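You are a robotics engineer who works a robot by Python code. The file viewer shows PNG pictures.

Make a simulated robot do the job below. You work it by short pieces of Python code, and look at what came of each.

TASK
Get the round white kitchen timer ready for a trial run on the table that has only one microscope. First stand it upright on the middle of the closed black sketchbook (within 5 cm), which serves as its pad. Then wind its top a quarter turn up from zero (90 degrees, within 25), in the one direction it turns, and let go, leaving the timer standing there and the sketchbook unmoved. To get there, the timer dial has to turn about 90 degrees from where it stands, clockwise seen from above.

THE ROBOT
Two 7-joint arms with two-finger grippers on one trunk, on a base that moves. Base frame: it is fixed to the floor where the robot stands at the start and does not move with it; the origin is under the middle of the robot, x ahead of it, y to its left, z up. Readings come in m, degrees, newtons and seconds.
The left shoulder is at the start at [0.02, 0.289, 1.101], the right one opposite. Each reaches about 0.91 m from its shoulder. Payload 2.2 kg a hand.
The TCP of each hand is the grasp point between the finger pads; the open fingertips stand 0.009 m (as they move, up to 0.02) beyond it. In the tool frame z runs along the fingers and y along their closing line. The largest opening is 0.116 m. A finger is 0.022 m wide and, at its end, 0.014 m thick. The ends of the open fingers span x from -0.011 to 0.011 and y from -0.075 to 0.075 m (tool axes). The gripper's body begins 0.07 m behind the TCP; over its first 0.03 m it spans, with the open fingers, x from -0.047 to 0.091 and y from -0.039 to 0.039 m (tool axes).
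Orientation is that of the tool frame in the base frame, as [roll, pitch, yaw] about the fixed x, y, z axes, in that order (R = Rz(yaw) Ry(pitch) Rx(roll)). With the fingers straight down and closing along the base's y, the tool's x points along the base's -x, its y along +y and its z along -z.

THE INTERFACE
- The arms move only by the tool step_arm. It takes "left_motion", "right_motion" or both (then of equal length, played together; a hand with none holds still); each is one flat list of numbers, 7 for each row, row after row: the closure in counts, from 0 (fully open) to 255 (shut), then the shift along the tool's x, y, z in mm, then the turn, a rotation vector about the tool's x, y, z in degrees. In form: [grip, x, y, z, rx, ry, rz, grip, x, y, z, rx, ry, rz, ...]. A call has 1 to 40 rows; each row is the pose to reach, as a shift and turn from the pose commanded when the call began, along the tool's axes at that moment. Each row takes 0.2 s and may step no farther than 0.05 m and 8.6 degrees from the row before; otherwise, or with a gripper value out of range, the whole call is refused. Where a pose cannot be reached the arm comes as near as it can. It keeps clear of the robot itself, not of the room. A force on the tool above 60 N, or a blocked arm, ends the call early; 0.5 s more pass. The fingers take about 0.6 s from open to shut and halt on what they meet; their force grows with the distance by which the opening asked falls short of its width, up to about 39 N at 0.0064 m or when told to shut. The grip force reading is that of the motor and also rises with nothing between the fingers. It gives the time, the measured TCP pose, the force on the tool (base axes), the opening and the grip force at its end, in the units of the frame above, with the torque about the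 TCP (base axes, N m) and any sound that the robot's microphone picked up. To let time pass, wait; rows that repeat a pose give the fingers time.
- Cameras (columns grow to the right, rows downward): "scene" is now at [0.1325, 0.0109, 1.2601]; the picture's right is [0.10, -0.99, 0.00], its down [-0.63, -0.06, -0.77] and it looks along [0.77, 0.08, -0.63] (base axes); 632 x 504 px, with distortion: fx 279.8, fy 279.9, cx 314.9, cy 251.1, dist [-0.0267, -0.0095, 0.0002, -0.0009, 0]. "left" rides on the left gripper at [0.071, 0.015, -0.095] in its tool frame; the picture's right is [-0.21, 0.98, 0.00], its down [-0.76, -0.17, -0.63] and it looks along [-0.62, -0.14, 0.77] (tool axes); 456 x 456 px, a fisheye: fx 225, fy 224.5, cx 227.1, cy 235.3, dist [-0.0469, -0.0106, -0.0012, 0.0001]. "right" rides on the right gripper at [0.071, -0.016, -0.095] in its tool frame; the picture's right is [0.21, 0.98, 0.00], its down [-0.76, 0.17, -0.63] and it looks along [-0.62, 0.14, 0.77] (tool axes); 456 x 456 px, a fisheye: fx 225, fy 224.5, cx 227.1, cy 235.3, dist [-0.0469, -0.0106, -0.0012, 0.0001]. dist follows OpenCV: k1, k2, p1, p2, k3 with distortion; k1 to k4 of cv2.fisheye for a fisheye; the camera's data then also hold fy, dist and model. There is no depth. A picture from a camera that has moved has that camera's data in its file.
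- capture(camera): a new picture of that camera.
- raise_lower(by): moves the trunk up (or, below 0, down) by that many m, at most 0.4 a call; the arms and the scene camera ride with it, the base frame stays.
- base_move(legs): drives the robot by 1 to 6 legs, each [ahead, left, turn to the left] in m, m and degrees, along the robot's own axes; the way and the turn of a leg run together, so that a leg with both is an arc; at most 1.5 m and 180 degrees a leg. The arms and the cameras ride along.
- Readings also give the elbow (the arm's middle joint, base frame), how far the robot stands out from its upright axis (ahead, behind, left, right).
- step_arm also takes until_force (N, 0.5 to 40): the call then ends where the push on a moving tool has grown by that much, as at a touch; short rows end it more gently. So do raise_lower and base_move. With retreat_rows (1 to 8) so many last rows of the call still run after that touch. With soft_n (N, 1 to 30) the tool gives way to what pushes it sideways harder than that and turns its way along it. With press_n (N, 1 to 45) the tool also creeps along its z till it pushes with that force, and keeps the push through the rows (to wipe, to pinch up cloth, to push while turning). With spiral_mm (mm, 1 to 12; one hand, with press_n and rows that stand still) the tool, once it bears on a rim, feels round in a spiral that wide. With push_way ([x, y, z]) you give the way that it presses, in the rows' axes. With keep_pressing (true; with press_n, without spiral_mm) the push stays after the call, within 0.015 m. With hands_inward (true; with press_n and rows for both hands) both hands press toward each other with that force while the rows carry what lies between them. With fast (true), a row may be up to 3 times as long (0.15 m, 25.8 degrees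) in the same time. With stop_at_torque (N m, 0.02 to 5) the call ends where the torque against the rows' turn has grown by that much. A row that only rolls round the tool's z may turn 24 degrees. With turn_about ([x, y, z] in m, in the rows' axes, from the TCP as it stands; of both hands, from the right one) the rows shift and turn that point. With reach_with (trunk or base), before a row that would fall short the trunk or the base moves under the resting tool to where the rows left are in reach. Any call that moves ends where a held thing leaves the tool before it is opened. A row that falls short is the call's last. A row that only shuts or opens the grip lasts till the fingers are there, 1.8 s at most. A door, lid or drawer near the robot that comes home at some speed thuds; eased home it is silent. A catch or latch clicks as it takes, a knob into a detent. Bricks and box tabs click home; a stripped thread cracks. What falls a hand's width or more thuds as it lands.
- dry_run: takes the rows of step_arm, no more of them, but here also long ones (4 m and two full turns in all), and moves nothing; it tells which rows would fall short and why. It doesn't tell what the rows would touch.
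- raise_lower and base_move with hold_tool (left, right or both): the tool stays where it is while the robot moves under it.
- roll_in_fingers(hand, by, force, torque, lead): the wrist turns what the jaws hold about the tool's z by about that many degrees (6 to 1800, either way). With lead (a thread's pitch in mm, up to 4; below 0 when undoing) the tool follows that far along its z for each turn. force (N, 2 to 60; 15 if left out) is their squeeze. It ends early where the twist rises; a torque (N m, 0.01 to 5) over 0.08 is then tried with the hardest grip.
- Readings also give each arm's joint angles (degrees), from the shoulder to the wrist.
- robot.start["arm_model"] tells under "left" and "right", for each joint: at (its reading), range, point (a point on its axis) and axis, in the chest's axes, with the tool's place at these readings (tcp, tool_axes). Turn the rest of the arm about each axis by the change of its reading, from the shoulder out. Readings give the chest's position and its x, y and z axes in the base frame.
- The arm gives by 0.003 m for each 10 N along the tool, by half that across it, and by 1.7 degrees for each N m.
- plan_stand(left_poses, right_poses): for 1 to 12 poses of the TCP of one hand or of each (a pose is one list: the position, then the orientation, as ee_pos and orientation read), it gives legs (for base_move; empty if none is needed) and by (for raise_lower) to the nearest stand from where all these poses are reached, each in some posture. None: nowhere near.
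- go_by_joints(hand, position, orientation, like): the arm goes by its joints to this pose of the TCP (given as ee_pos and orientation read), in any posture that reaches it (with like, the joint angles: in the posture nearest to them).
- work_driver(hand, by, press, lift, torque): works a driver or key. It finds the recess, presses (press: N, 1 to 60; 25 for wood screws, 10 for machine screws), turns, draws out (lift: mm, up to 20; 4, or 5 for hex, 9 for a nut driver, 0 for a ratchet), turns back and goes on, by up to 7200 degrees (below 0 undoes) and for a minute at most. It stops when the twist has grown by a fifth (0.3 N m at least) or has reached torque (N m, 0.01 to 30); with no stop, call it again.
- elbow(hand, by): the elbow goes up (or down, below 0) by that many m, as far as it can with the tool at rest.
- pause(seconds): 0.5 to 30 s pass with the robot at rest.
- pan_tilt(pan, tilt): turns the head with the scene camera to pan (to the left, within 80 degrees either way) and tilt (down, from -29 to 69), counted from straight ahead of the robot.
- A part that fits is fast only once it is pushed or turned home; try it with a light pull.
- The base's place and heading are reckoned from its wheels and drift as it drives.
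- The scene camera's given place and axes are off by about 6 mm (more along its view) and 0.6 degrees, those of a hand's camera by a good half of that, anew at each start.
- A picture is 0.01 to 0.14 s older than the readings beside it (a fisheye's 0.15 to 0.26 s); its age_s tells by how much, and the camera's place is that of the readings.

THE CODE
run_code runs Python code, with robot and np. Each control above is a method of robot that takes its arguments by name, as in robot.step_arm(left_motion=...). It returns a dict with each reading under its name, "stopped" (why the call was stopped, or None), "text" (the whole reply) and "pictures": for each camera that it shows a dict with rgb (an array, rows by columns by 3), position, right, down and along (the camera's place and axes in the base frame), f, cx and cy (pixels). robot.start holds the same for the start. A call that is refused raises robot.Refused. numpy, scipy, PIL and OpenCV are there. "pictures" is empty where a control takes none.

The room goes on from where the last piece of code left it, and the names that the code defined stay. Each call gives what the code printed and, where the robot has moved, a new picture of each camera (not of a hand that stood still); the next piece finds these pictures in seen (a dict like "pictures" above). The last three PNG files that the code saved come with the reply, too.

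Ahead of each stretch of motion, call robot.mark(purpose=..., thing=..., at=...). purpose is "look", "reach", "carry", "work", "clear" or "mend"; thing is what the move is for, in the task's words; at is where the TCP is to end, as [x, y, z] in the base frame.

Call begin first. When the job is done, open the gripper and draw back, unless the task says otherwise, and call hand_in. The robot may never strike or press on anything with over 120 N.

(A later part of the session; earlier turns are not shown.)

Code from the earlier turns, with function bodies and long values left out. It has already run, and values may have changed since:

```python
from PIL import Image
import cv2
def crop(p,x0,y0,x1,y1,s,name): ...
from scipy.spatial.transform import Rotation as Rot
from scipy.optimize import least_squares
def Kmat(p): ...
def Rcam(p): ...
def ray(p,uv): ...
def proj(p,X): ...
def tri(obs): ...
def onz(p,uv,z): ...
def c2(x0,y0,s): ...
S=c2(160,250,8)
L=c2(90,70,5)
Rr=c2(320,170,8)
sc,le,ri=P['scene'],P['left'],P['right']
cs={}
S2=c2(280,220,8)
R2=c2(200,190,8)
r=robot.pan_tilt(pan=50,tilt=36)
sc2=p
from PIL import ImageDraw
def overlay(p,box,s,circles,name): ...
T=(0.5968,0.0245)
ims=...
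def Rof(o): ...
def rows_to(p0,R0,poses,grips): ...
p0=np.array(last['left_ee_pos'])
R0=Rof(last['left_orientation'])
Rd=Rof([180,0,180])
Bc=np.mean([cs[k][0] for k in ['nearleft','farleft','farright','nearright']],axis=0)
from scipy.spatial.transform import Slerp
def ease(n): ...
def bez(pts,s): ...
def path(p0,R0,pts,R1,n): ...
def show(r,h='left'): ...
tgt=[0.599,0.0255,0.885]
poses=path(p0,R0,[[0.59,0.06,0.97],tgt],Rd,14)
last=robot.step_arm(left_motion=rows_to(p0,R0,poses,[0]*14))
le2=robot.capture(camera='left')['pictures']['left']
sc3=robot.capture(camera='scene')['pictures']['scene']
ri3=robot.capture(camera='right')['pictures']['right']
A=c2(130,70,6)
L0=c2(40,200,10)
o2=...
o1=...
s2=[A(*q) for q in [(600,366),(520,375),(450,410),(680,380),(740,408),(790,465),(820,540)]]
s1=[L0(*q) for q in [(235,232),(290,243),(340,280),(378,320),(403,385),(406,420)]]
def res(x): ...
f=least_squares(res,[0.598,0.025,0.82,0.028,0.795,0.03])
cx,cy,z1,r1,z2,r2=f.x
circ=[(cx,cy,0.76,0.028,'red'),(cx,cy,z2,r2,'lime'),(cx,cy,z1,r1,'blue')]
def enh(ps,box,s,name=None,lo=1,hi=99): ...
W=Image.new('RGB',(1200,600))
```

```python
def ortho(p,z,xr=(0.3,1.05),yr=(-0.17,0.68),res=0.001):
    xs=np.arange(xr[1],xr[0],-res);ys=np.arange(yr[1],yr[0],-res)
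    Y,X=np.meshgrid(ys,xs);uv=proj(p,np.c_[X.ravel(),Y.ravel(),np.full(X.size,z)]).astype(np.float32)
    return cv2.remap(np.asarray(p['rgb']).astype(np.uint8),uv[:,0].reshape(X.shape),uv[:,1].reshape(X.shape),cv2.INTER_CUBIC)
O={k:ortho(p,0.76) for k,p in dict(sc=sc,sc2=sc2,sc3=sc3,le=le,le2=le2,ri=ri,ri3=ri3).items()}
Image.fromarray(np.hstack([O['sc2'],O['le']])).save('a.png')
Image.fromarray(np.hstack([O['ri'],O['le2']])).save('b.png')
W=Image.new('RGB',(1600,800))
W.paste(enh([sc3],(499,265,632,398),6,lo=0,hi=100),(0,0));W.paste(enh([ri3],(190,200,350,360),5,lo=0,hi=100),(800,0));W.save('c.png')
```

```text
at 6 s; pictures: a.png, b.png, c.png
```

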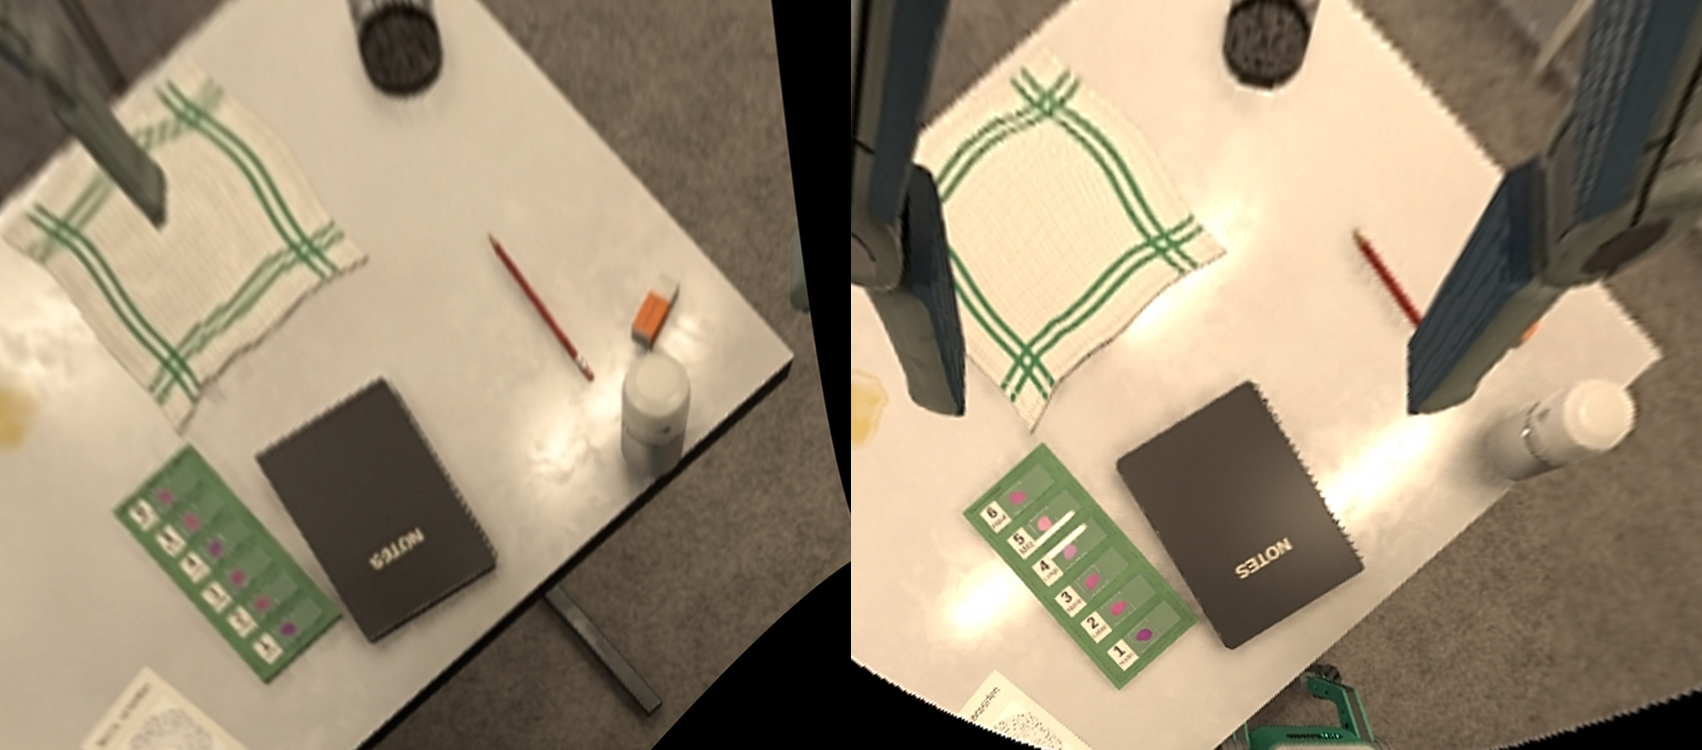

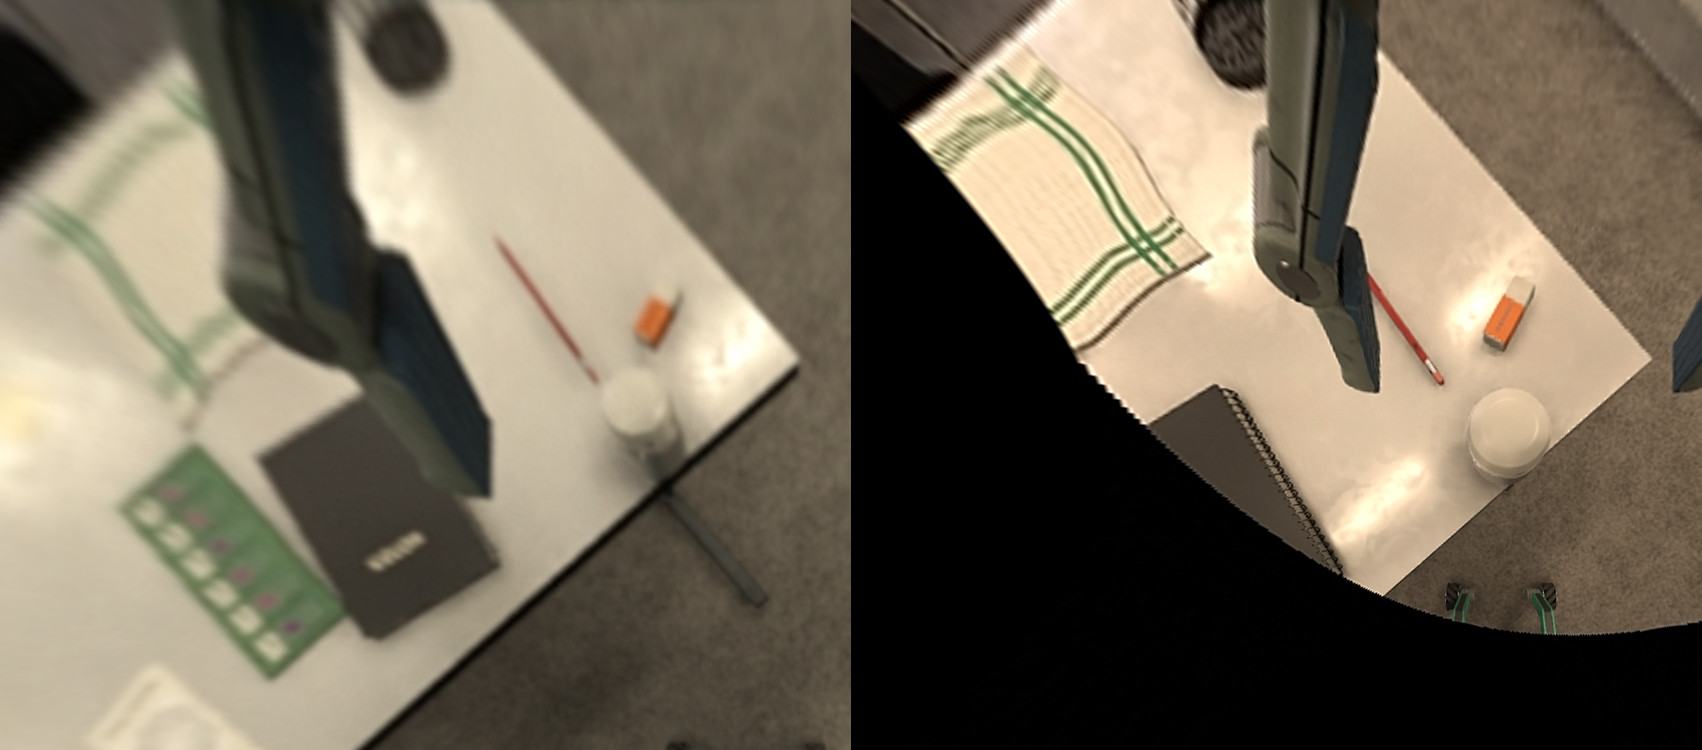

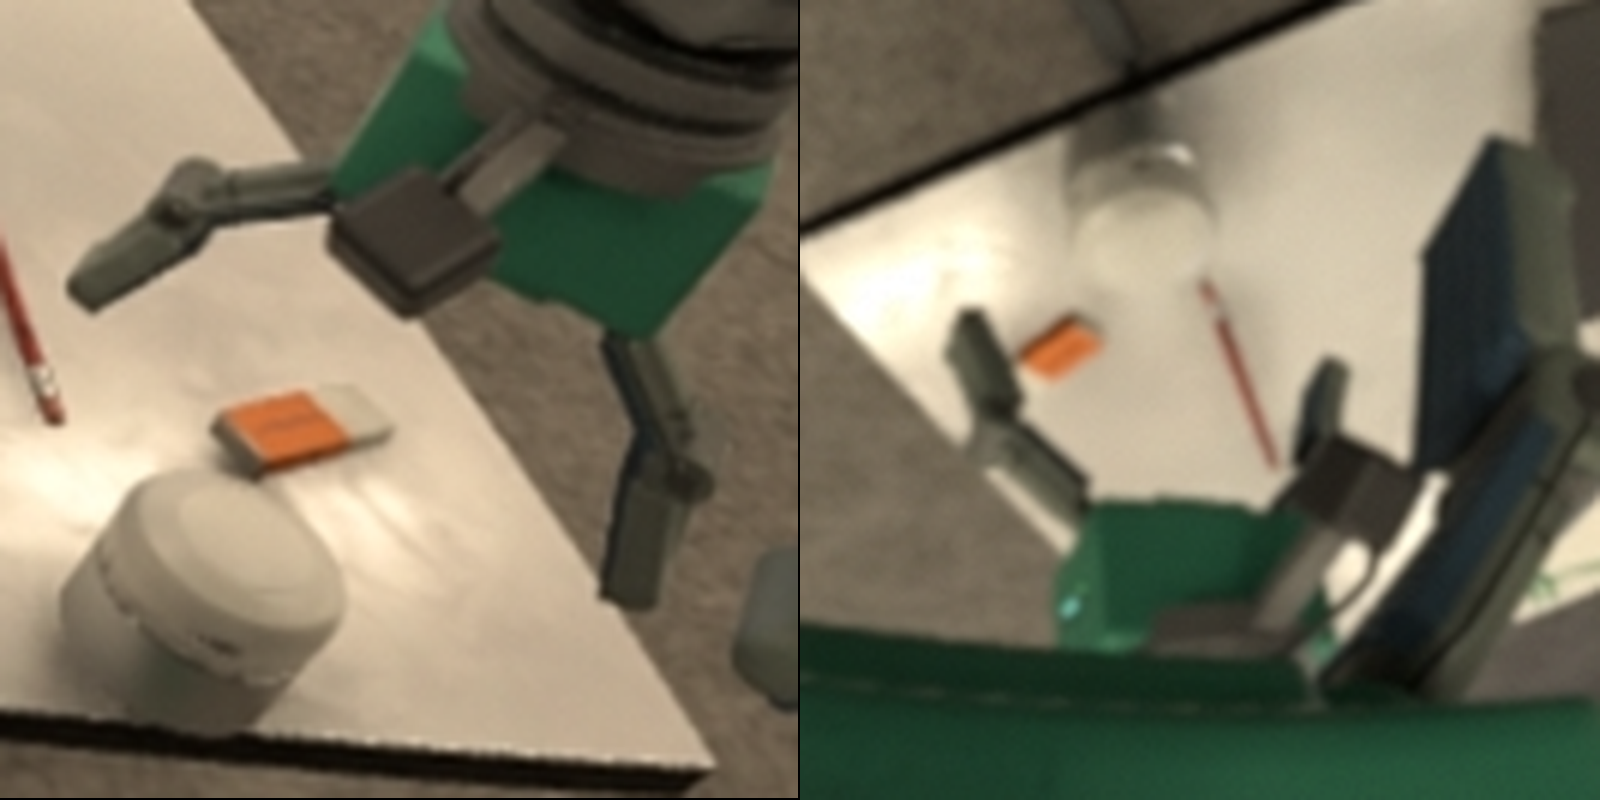

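```python
cams=dict(sc=sc,sc2=sc2,sc3=sc3,le=le,le2=le2,ri=ri,ri3=ri3)
def o2px(k,c,r_): return tuple(proj(cams[k],np.array([1.05-r_*0.001,0.68-c*0.001,0.76]))[0])
pts={
'corner':(0.0,dict(sc2=(794,356),le=(813,354),ri=(799,360),le2=(800,358))),
'tA':(0.002,dict(sc2=(305,252),le=(310,242),le2=(295,246))),
'tcr':(0.002,dict(sc2=(368,258),le=(376,251),le2=(361,255))),
'tB':(0.002,dict(sc2=(177,366),le=(176,359),ri=(184,364))),
'tC':(0.002,dict(sc2=(190,115),le=(195,103),le2=(177,100))),
's1':(0.003,dict(sc2=(289,629),le=(293,635),ri=(293,627))),
's6':(0.003,dict(sc2=(165,495),le=(166,498),ri=(171,492))),
'notes':(None,dict(sc2=(397,549),le=(413,558),ri=(396,552))),
'ptip':(0.004,dict(sc2=(494,243),le=(508,238),ri=(501,243))),
'pend':(0.004,dict(sc2=(590,377),ri=(596,379),le2=(589,380))),
'eraser':(None,dict(sc2=(651,313),ri=(656,317),le2=(654,318))),
'bfr':(None,dict(sc2=(383,377),le=(401,379),le2=(367,383))),
'paper':(0.0,dict(sc2=(146,667),le=(146,670),ri=(157,664))),
'ttop':(None,dict(sc2=(657,385),le=(753,412),ri=(636,399),le2=(658,420))),
}
obs={n:{k:o2px(k,*v) for k,v in d.items()} for n,(h,d) in pts.items()}
obs['corner']['sc']=S2(832,388);obs['notes']['sc']=S(405,517);obs['eraser']['sc']=S2(408,280);obs['pend']['sc']=S2(215,384);obs['ttop']['sc']=S2(393,408)
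def corr(p,d):
    Rc=Rcam(p);q=dict(p);q['position']=np.array(p['position'])+Rc@d[3:];Rn=Rc@Rot.from_rotvec(d[:3]).as_matrix()
    q['right'],q['down'],q['along']=Rn.T;return q
names=list(pts);X0=np.array([tri([(cams[k],uv) for k,uv in obs[n].items()])[0] for n in names])
ci={'sc':0,'le':1,'ri':2}
pL=np.array(last['left_ee_pos']);RL=Rof(last['left_orientation'])
F3=c2(499,265,6);G3=c2(190,200,5)
fing=[('sc3',F3(93,311),pL+RL.apply([0.011,0.058,0.009])),('sc3',F3(617,606),pL+RL.apply([0.011,-0.058,0.009])),('ri3',G3(983-800,312),pL+RL.apply([0.011,-0.058,0.009])),('ri3',G3(1325-800,358),pL+RL.apply([0.011,0.058,0.009]))]
def resb(x):
    D=x[:18].reshape(3,6);zt=x[18];X=x[19:].reshape(-1,3);out=[]
    cc={k:corr(p,D[ci[k[:2]]]) for k,p in cams.items()}
    for n,Xi in zip(names,X):
        for k,uv in obs[n].items(): out+=list((proj(cc[k],Xi)[0]-uv)/0.6)
        if pts[n][0] is not None: out.append((Xi[2]-zt-pts[n][0])/0.0015)
    for k,uv,Xi in fing: out+=list((proj(cc[k],Xi)[0]-uv)/1.0)
    for i,(sa,sp) in enumerate([(0.6,0.006),(0.35,0.0035),(0.35,0.0035)]):
        out+=list(D[i,:3]/np.radians(sa))+list(D[i,3:]/sp)
    return np.array(out)
fb=least_squares(resb,np.r_[np.zeros(18),0.757,X0.ravel()],x_scale=0.003)
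D=fb.x[:18].reshape(3,6);print(np.degrees(D[:,:3]),D[:,3:],'table',fb.x[18],'rms',np.std(fb.fun))
for n,Xi in zip(names,fb.x[19:].reshape(-1,3)): print(n,Xi)
cc={k:corr(p,D[ci[k[:2]]]) for k,p in cams.items()}
for k,uv,Xi in fing: print(k,proj(cc[k],Xi)[0]-uv)
def res(x):
    cx,cy,z1,r1,z2,r2=x;out=[]
    for p,pp,z,rad in [(cc['le2'],o2,z1,r1),(cc['le'],o1,z1,r1),(cc['le2'],s2,z2,r2),(cc['le'],s1,z2,r2)]:
        for q in pp:
            X=onz(p,q,z); out.append(np.hypot(X[0]-cx,X[1]-cy)-rad)
    return out
f=least_squares(res,[0.598,0.025,0.82,0.028,0.795,0.03]);print(f.x,np.std(f.fun))
cx,cy,z1,r1,z2,r2=f.x
circ=[(cx,cy,fb.x[18],0.028,'red'),(cx,cy,z2,r2,'lime'),(cx,cy,z1,r1,'blue')]
ims=[overlay(cc['sc'],(305,252,355,302),10,circ,None),overlay(cc['sc2'],(509,340,559,390),10,circ,None),overlay(cc['le'],(45,207,95,257),10,circ,None),overlay(cc['le2'],(180,115,280,215),5,circ,None)]
W=Image.new('RGB',(1000,1000))
for i,im in enumerate(ims): W.paste(im,((i%2)*500,(i//2)*500))
W.save('a.png')
```

```text
[[ 0.0711 -0.2317  0.1772]
 [ 0.4605  0.4269  0.0111]
 [ 0.124   0.6171 -0.175 ]] [[ 0.0004  0.0023  0.    ]
 [ 0.001  -0.0039  0.0074]
 [ 0.003  -0.0007  0.0027]] table 0.758654679118817 rms 1.1081264633071972
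corner [ 0.6873 -0.1109  0.7585]
tA [0.7933 0.3758 0.7607]
tcr [0.7849 0.3122 0.7607]
tB [0.6818 0.5049 0.7602]
tC [0.9298 0.4881 0.7607]
s1 [0.4159 0.3902 0.7621]
s6 [0.5485 0.5139 0.7618]
notes [0.4886 0.2784 0.7707]
ptip [0.7971 0.1861 0.7622]
pend [0.6631 0.0909 0.7629]
eraser [0.7174 0.0304 0.7681]
bfr [0.6542 0.2916 0.7727]
paper [0.38   0.5347 0.7586]
ttop [0.6002 0.0297 0.8161]
sc3 [5.6337 2.738 ]
sc3 [-5.8951 -4.0718]
ri3 [ 2.5883 -0.0027]
ri3 [-3.8501 -0.5443]
[0.5973 0.0297 0.8141 0.0285 0.793  0.0323] 0.0007899106685350476
at 6 s; pictures: a.png
```

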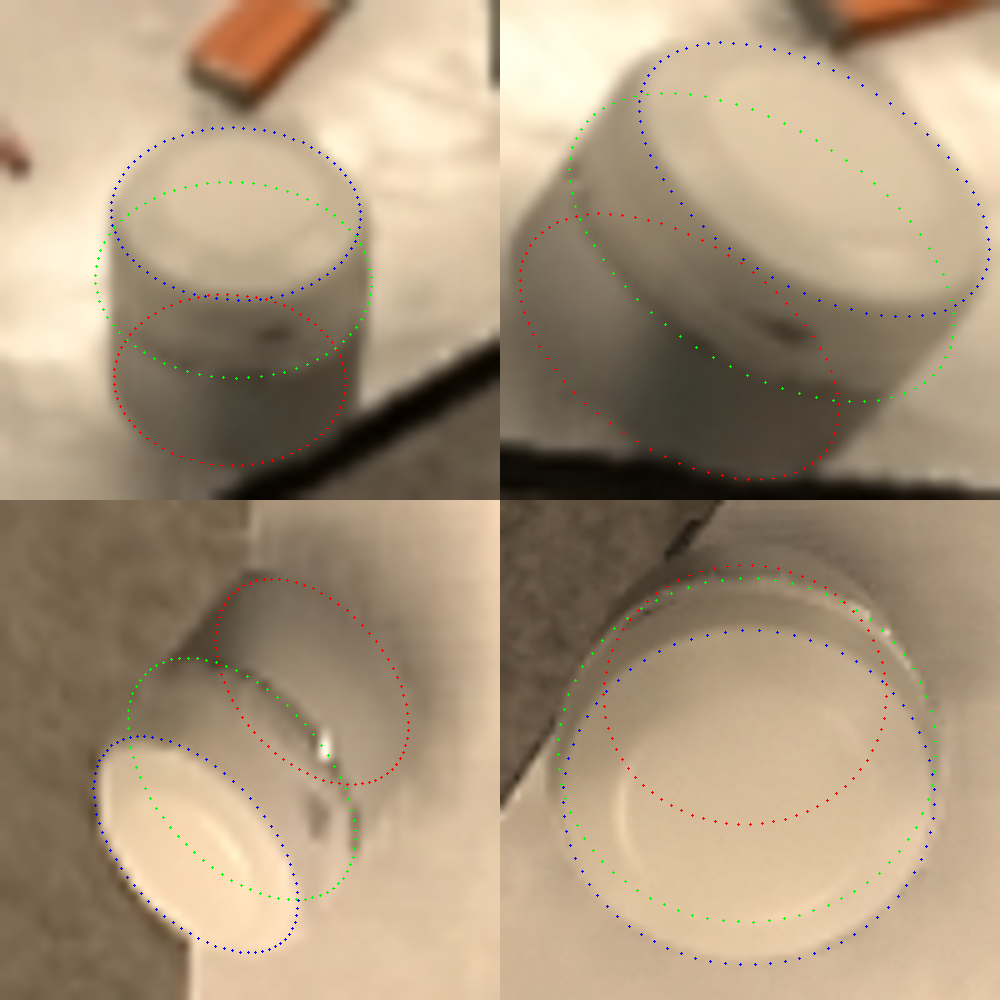

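```python
W=Image.new('RGB',(1600,1000))
W.paste(enh([le2],(75,215,155,315),10,lo=0,hi=80),(0,0));W.paste(enh([le2],(325,175,405,275),10,lo=0,hi=60),(800,0));W.save('a.png')
for sy in (-1,1):
  for w in (0.0574,0.061,0.075):
    X=pL+RL.apply([0.011,sy*w,0.009]); print(sy,w,proj(le2,X),proj(cc['le2'],X),proj(sc3,X),proj(ri3,X))
print([ (k,uv) for k,uv,_ in fing])
print(RL.inv().apply(le2['position']-pL))
```

```text
-1 0.0574 [[132.6517 221.4565]] [[124.4744 229.1693]] [[592.7294 362.7394]] [[233.2533 260.8376]]
-1 0.061 [[127.9844 222.6069]] [[119.7191 230.2979]] [[595.2636 364.1939]] [[231.1844 260.5273]]
-1 0.075 [[111.1663 226.8711]] [[102.716  234.4352]] [[605.1863 369.9093]] [[223.0798 259.2962]]
1 0.0574 [[327.2808 184.4883]] [[330.3237 190.3725]] [[518.2544 320.6336]] [[293.9603 269.2125]]
1 0.061 [[332.969  183.7319]] [[336.3095 189.5376]] [[516.1497 319.4567]] [[295.658  269.4259]]
1 0.075 [[353.7435 181.153 ]] [[358.0162 186.6752]] [[508.102  314.9614]] [[302.1261 270.228 ]]
[('sc3', (514.0, 316.3333333333333)), ('sc3', (601.3333333333334, 365.5)), ('ri3', (226.1, 261.9)), ('ri3', (294.5, 271.1))]
[ 0.0703  0.0144 -0.0946]
at 6 s; pictures: a.png
```

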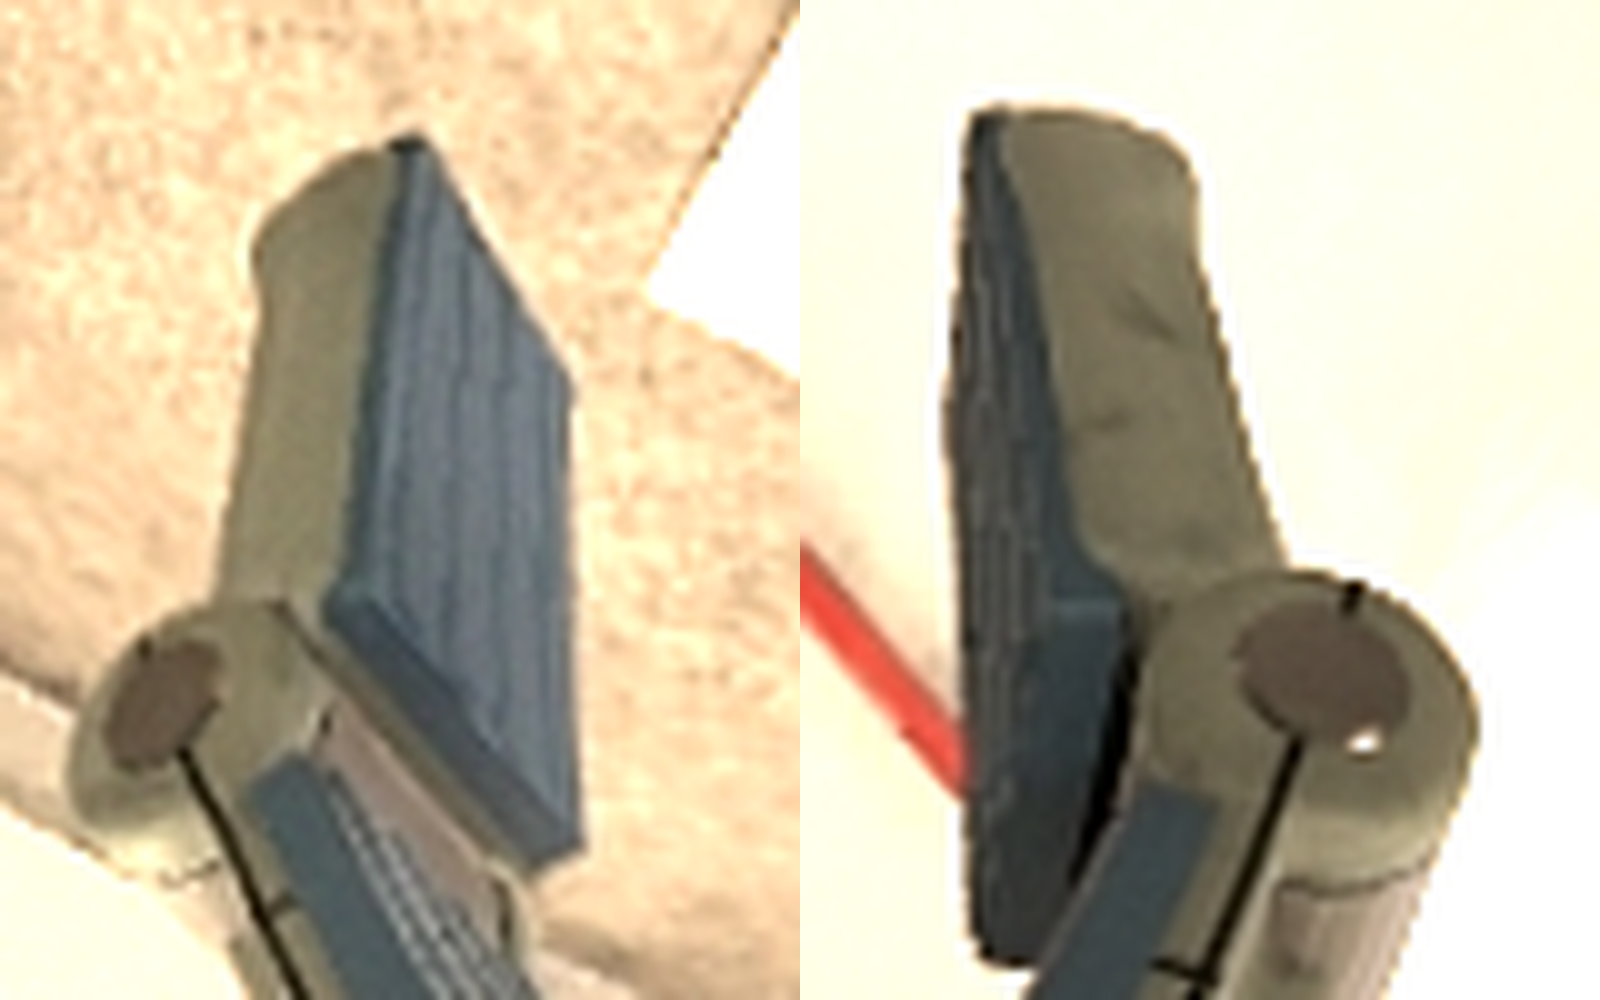

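```python
fing2=[('sc3',F3(93,311),1),('sc3',F3(612,604),-1),('ri3',G3(983-800,312),-1),('ri3',G3(1325-800,358),1),('le2',(117.3,228.3),-1),('le2',(342,186),1)]
def resb(x):
    D=x[:18].reshape(3,6);zt=x[18];w=x[19];X=x[20:].reshape(-1,3);out=[]
    cc={k:corr(p,D[ci[k[:2]]]) for k,p in cams.items()}
    for n,Xi in zip(names,X):
        for k,uv in obs[n].items(): out+=list((proj(cc[k],Xi)[0]-uv)/(0.6 if n!='ttop' else 1.5))
        if pts[n][0] is not None: out.append((Xi[2]-zt-pts[n][0])/0.0015)
    for k,uv,sy in fing2: out+=list((proj(cc[k],pL+RL.apply([0.0105,sy*w,0.009]))[0]-uv)/1.0)
    for i,(sa,sp) in enumerate([(0.6,0.006),(0.35,0.0035),(0.35,0.0035)]):
        out+=list(D[i,:3]/np.radians(sa))+list(D[i,3:]/sp)
    return np.array(out)
fb=least_squares(resb,np.r_[np.zeros(18),0.757,0.064,X0.ravel()],x_scale=0.003)
D=fb.x[:18].reshape(3,6);print(np.degrees(D[:,:3]),D[:,3:],'table',fb.x[18],'w',fb.x[19],'rms',np.std(fb.fun))
for n,Xi in zip(names,fb.x[20:].reshape(-1,3)): print(n,Xi)
cc={k:corr(p,D[ci[k[:2]]]) for k,p in cams.items()}
f=least_squares(res,[0.598,0.025,0.82,0.028,0.795,0.03]);print(f.x,np.std(f.fun))
bk=[tri([(cc['sc'],S(155,785)),(cc['le'],L(335,55)),(cc['ri'],Rr(558,172))])[0],tri([(cc['sc'],S(88,245)),(cc['le'],L(842,515)),(cc['ri'],Rr(490,657))])[0],tri([(cc['sc'],S(567,105)),(cc['le'],L(513,790))])[0],tri([(cc['sc'],S(745,575)),(cc['le'],L(55,425)),(cc['ri'],Rr(148,275))])[0]]
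bk=np.array(bk);print(bk,bk.mean(0))
# side-hold poses for the right hand
pR=np.array(last['right_ee_pos']);RR=Rof(last['right_orientation'])
def side(az,tilt):
    a,t=np.radians(az),np.radians(tilt)
    z=np.array([np.cos(a)*np.cos(t),np.sin(a)*np.cos(t),-np.sin(t)]);x=np.array([np.cos(a)*np.sin(t),np.sin(a)*np.sin(t),np.cos(t)])
    return Rot.from_matrix(np.c_[x,np.cross(z,x),z])
Bc=bk.mean(0)
for az in (35,50,65,80):
  for flip in (0,180):
    Rs=side(az,22 if flip==0 else 50)*Rot.from_rotvec([0,0,np.radians(flip)])
    print(az,flip,robot.dry_run(right_motion=rows_to(pR,RR,[([Bc[0],Bc[1],0.79],Rs)],[0]))['text'])
```

```text
[[ 0.1917  0.1101  0.2191]
 [ 0.4993  0.2016  0.073 ]
 [-0.0408  0.5576 -0.0333]] [[-0.0033  0.0016 -0.0018]
 [ 0.0007 -0.0014  0.0041]
 [ 0.002  -0.0016 -0.0018]] table 0.7621636291545283 w 0.0660118281276619 rms 0.5071138111626448
corner [ 0.6863 -0.1127  0.762 ]
tA [0.7934 0.3736 0.7642]
tcr [0.7847 0.3101 0.7643]
tB [0.6817 0.5032 0.7639]
tC [0.9302 0.4855 0.7641]
s1 [0.4153 0.3894 0.7656]
s6 [0.5484 0.5126 0.7654]
notes [0.4876 0.2773 0.7746]
ptip [0.7963 0.1839 0.766 ]
pend [0.663  0.0898 0.7661]
eraser [0.7185 0.0289 0.77  ]
bfr [0.654  0.2899 0.7764]
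paper [0.3799 0.534  0.7621]
ttop [0.5999 0.0286 0.8192]
[0.596  0.0289 0.8192 0.0284 0.7975 0.0317] 0.0005431388278240346
[[0.4025 0.3091 0.7728]
 [0.5789 0.4178 0.772 ]
 [0.6574 0.2896 0.7722]
 [0.4786 0.1813 0.7735]] [0.5294 0.2995 0.7726]
35 0 every row is in reach
35 180 right hand would fall short: row 1 (row 1: the arm would meet the robot's body; short by 0.037 m and 4.0 degrees; no clear posture reaches the last pose from here; it does with the base 0.141 m ahead and 0.141 to the left; it does with the tool turned by [25.0, -8.0, 14.0] degrees about the base axes; with reach_with the robot looks for a place from which the rows are in reach)
50 0 every row is in reach
50 180 right hand would fall short: row 1 (row 1: the arm would meet the robot's body; short by 0.012 m and 2.0 degrees; no clear posture reaches the last pose from here; it does with the base 0.1 m ahead and 0.0 to the left; it does with the tool turned by [13.0, -1.0, 7.0] degrees about the base axes; with reach_with the robot looks for a place from which the rows are in reach)
65 0 right hand would fall short: row 1 (row 1: the arm would meet the other arm; short by 0.202 m and 53.0 degrees; another posture of the arm reaches the last pose; with reach_with the robot looks for a place from which the rows are in reach)
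65 180 every row is in reach
80 0 right hand would fall short: row 1 (row 1: the arm would meet the other arm; short by 0.22 m and 53.0 degrees; another posture of the arm reaches the last pose; with reach_with the robot looks for a place from which the rows are in reach)
80 180 right hand would fall short: row 1 (row 1: joint 2 at its end (1 is at the shoulder); short by 0.01 m and 2.0 degrees; the last pose is in reach with the trunk moved by -0.05 m; with reach_with the robot looks for a place from which the rows are in reach)
at 6 s; pictures: scene
```

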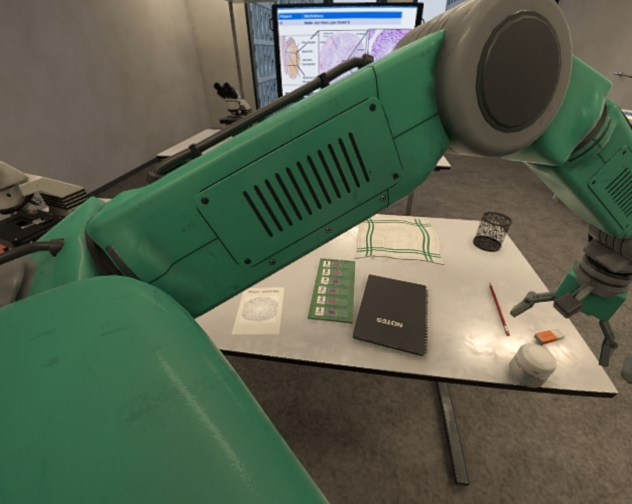

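```python
def cur(h='left'): return np.array(last[h+'_ee_pos']),Rof(last[h+'_orientation'])
def cap(c): return corr(robot.capture(camera=c)['pictures'][c],D[ci[c[:2]]])
rr=robot.capture(camera='left'); print(rr.get('left_ee_pos'))
p0,R0=cur()
tgt=[0.597,0.0287,0.8225]
robot.mark(purpose="reach",thing="round white kitchen timer",at=tgt)
poses=path(p0,R0,[[0.597,0.0287,0.86],tgt],Rd,6)
last=robot.step_arm(left_motion=rows_to(p0,R0,poses,[15,30,45,60,70,70]))
show(last)
le4=cap('left');sc4=cap('scene');ri4=cap('right')
cx,cy,z1,r1,z2,r2=f.x
circ=[(cx,cy,0.762,0.030,'red'),(cx,cy,z2,r2,'lime'),(cx,cy,z1,r1,'blue')]
overlay(le4,(110,110,350,320),4,circ,'a.png')
W=Image.new('RGB',(1600,800))
W.paste(enh([sc4],(490,300,590,400),8,lo=0,hi=100),(0,0));W.paste(enh([ri4],(210,200,310,300),8,lo=0,hi=100),(800,0));W.save('c.png')
```

```text
None
stopped None
time_s: 7.2
left_ee_pos: [0.5955, 0.0283, 0.8225]
left_orientation: [179.6, -0.1, 180.0]
left_contact_force: [0.3, -0.5, 0.2]
left_wrist_torque: [0.05, -0.03, 0.0]
left_grip_width: 0.0828
left_grip_force: 0.1
left_joint angles: [113.3, -15.1, 23.0, 62.2, -19.9, -52.9, 35.2]
left_elbow: [0.3509, 0.1788, 1.2106]
left joints allow a turn about the tool's z of: [220.0, -60.0]
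robot x, y, heading: [0.0037, 0.0029, 0.1]
chest position: [0.0042, 0.0003, 1.1001]
at 7 s; pictures: scene, left, a.png, c.png
```

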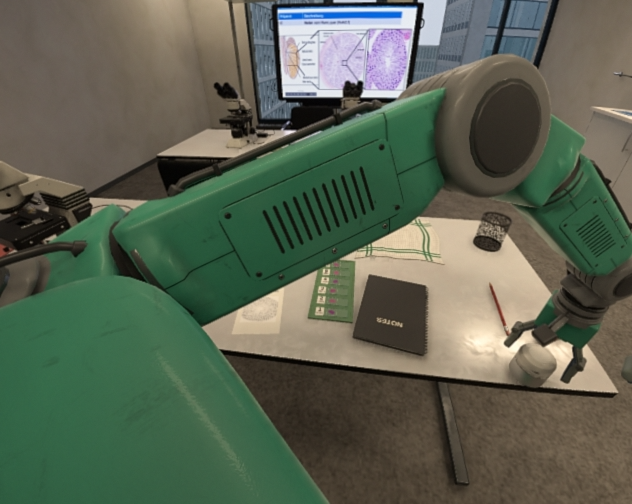

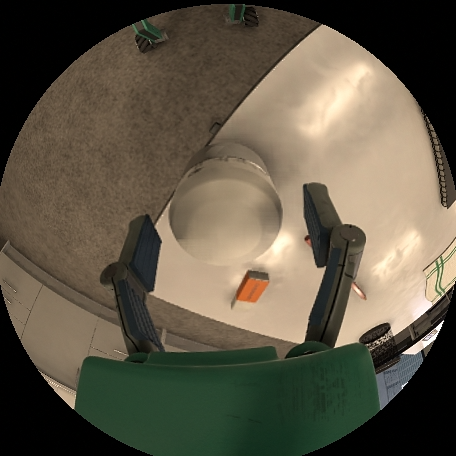

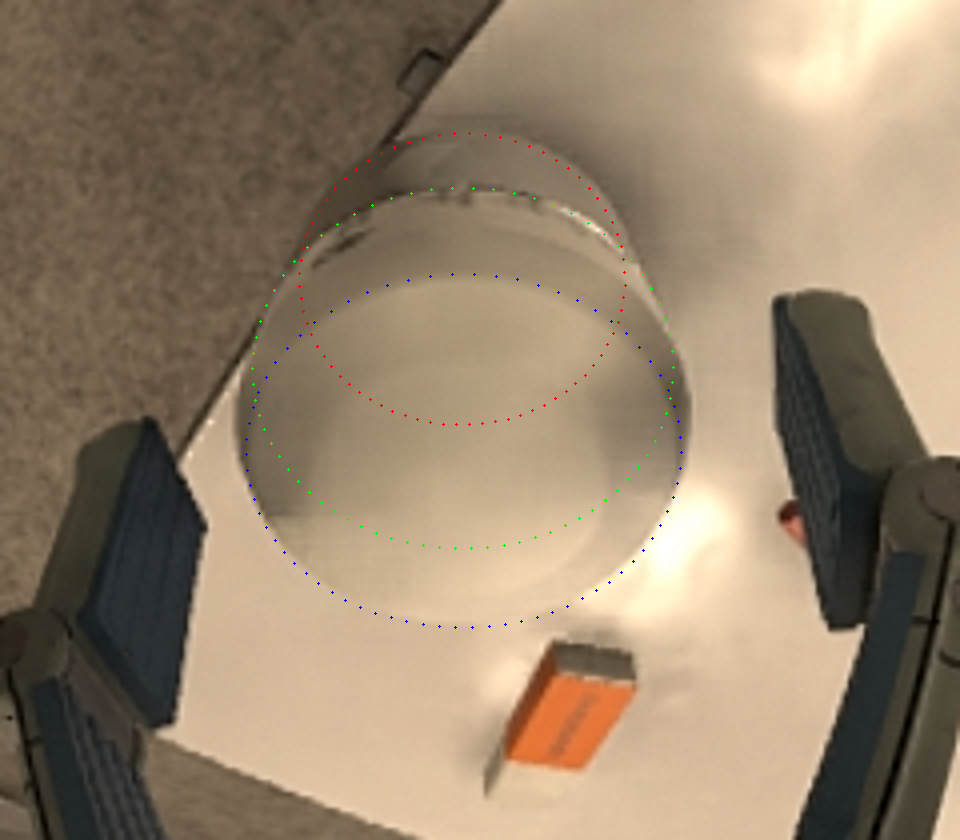

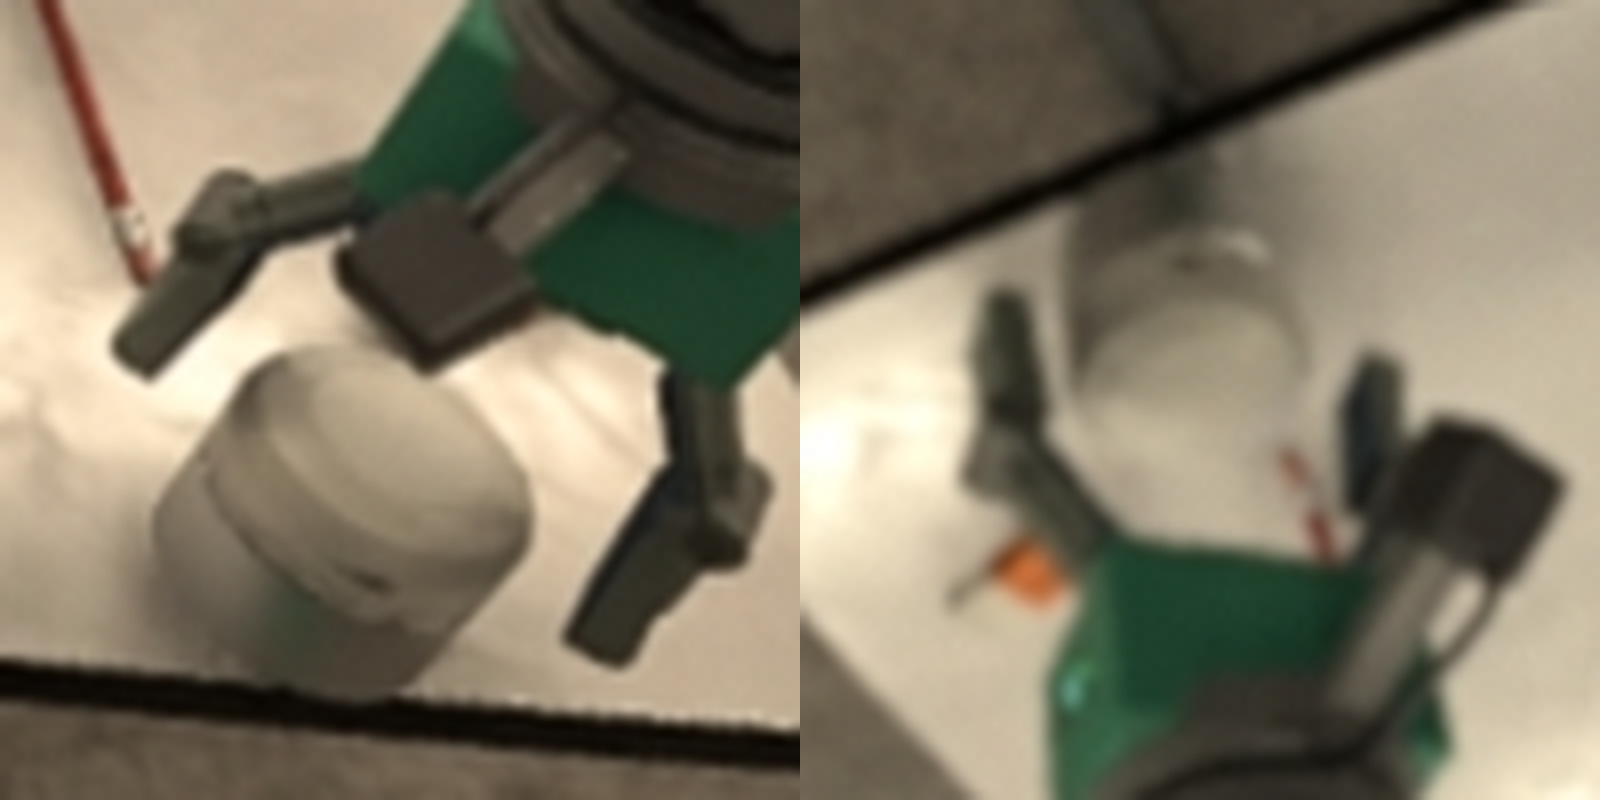

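```python
p0,R0=cur()
B4=c2(110,110,4)
def ontoolx(p,uv,x,p0,R0):
    o,d=ray(p,uv);o=R0.inv().apply(o-p0);d=R0.inv().apply(d);return o+d*(x-o[0])/d[0]
for uv,x in [((152,418),0.0105),((207,527),-0.0105),((773,297),0.0105),((777,412),-0.0105)]:
    q=ontoolx(le4,B4(*uv),x,p0,R0);print(q,p0+R0.apply(q))
o4=[B4(*q) for q in [(460,278),(380,295),(540,292),(690,430),(660,535),(600,592),(460,626),(330,588),(262,510)]]
s4=[B4(*q) for q in [(460,187),(400,195),(350,215),(520,192),(580,212),(620,243)]]
def res(x):
    cx,cy,z1,r1,z2,r2=x;out=[]
    for p,pp,z,rad in [(cc['le2'],o2,z1,r1),(cc['le'],o1,z1,r1),(cc['le2'],s2,z2,r2),(cc['le'],s1,z2,r2),(le4,o4,z1,r1),(le4,s4,z2,r2)]:
        for q in pp:
            X=onz(p,q,z); out.append(np.hypot(X[0]-cx,X[1]-cy)-rad)
    return out
f=least_squares(res,f.x);print(f.x,np.std(f.fun))
def unwrap(p,cx,cy,z0,z1,rad,a0,a1,s=4,gain=None):
    a=np.radians(np.arange(a0,a1,1/s));z=np.arange(z1,z0,-0.00054/s)
    Aa,Z=np.meshgrid(a,z);uv=proj(p,np.c_[cx+rad*np.cos(Aa.ravel()),cy+rad*np.sin(Aa.ravel()),Z.ravel()]).astype(np.float32)
    im=cv2.remap(np.asarray(p['rgb']).astype(np.float32),uv[:,0].reshape(Z.shape),uv[:,1].reshape(Z.shape),cv2.INTER_CUBIC)
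    l,h=np.percentile(im,1),np.percentile(im,99)
    return (np.clip((im-l)/(h-l),0,1)*255).astype(np.uint8)
cx,cy=f.x[:2]
Image.fromarray(np.vstack([unwrap(le4,cx,cy,0.758,0.822,0.031,60,300),unwrap(sc4,cx,cy,0.758,0.822,0.031,60,300)])).save('a.png')
enh([le4],(170,130,290,200),10,'b.png')
```

```text
[ 0.0105 -0.044   0.0164] [ 0.585  -0.0156  0.8058]
[-0.0105 -0.0433  0.0157] [ 0.606  -0.0149  0.8065]
[0.0105 0.0458 0.0167] [0.585  0.0742 0.8062]
[-0.0105  0.0465  0.0193] [0.606  0.075  0.8035]
[0.596  0.0292 0.8195 0.0283 0.7977 0.0317] 0.0005463332538557973
at 7 s; pictures: a.png, b.png
```

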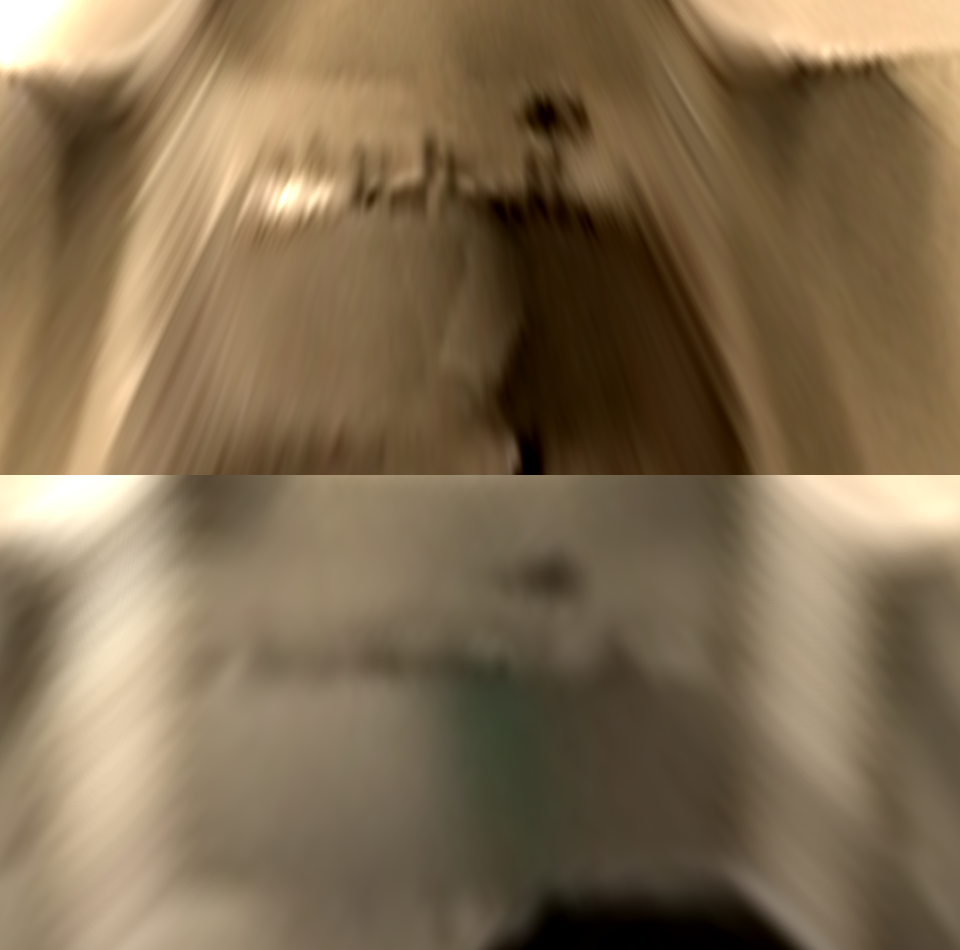

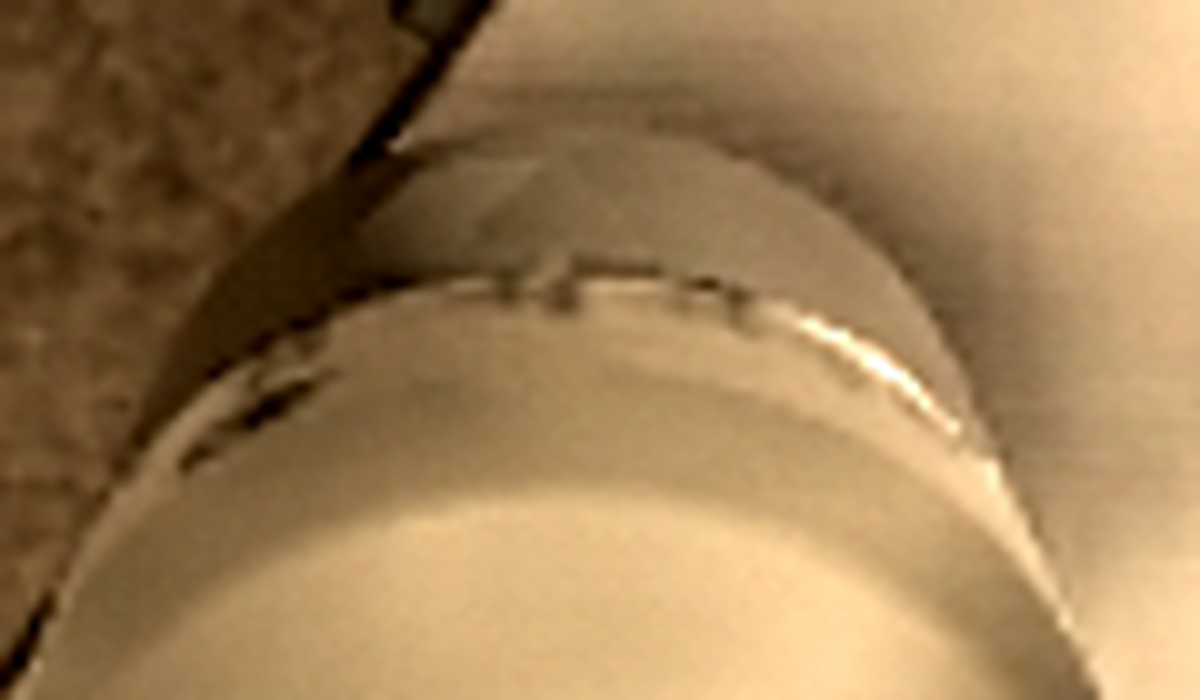

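```python
robot.mark(purpose="reach",thing="round white kitchen timer",at=[0.596,0.0285,0.8225])
last=robot.step_arm(left_motion=[150,-0.5,0,0,0,0,0]+[150,-0.5,0,0,0,0,0]*2)
show(last)
p0,R0=cur()
for cw in (80,90,100):
    poses=[(p0+[0,0,0.04],Rd),([Bc[0],Bc[1],0.87],Rof([180,0,180-cw])),([Bc[0],Bc[1],0.832],Rof([180,0,180-cw])),([Bc[0],Bc[1],0.832],Rof([180,0,180-cw-50])),([Bc[0],Bc[1],0.832],Rof([180,0,180-cw-100]))]
    print(cw,robot.dry_run(left_motion=rows_to(p0,R0,poses,[150]*5))['text'])
le5=cap('left');sc5=cap('scene');ri5=cap('right')
enh([le5],(110,110,350,320),4,'a.png',0,100)
W=Image.new('RGB',(1600,800))
W.paste(enh([sc5],(490,300,590,400),8,lo=0,hi=100),(0,0));W.paste(enh([ri5],(210,200,310,300),8,lo=0,hi=100),(800,0));W.save('c.png')
```

```text
stopped None
time_s: 8.3
left_ee_pos: [0.5955, 0.0288, 0.8234]
left_orientation: [179.8, 0.2, -180.0]
left_contact_force: [-0.5, 0.4, 1.4]
left_mean force: [-0.33, 0.78, 1.32]
left_wrist_torque: [0.05, -0.01, -0.01]
left_grip_width: 0.0587
left_grip_force: 39.0
left_joint angles: [113.4, -15.0, 23.0, 62.2, -19.9, -52.6, 35.2]
left_elbow: [0.3528, 0.1828, 1.2119]
left joints allow a turn about the tool's z of: [220.0, -60.0]
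robot x, y, heading: [0.0037, 0.0029, 0.1]
chest position: [0.0041, 0.0004, 1.1001]
80 every row is in reach
90 every row is in reach
100 every row is in reach
at 8 s; pictures: scene, left, a.png, c.png
```

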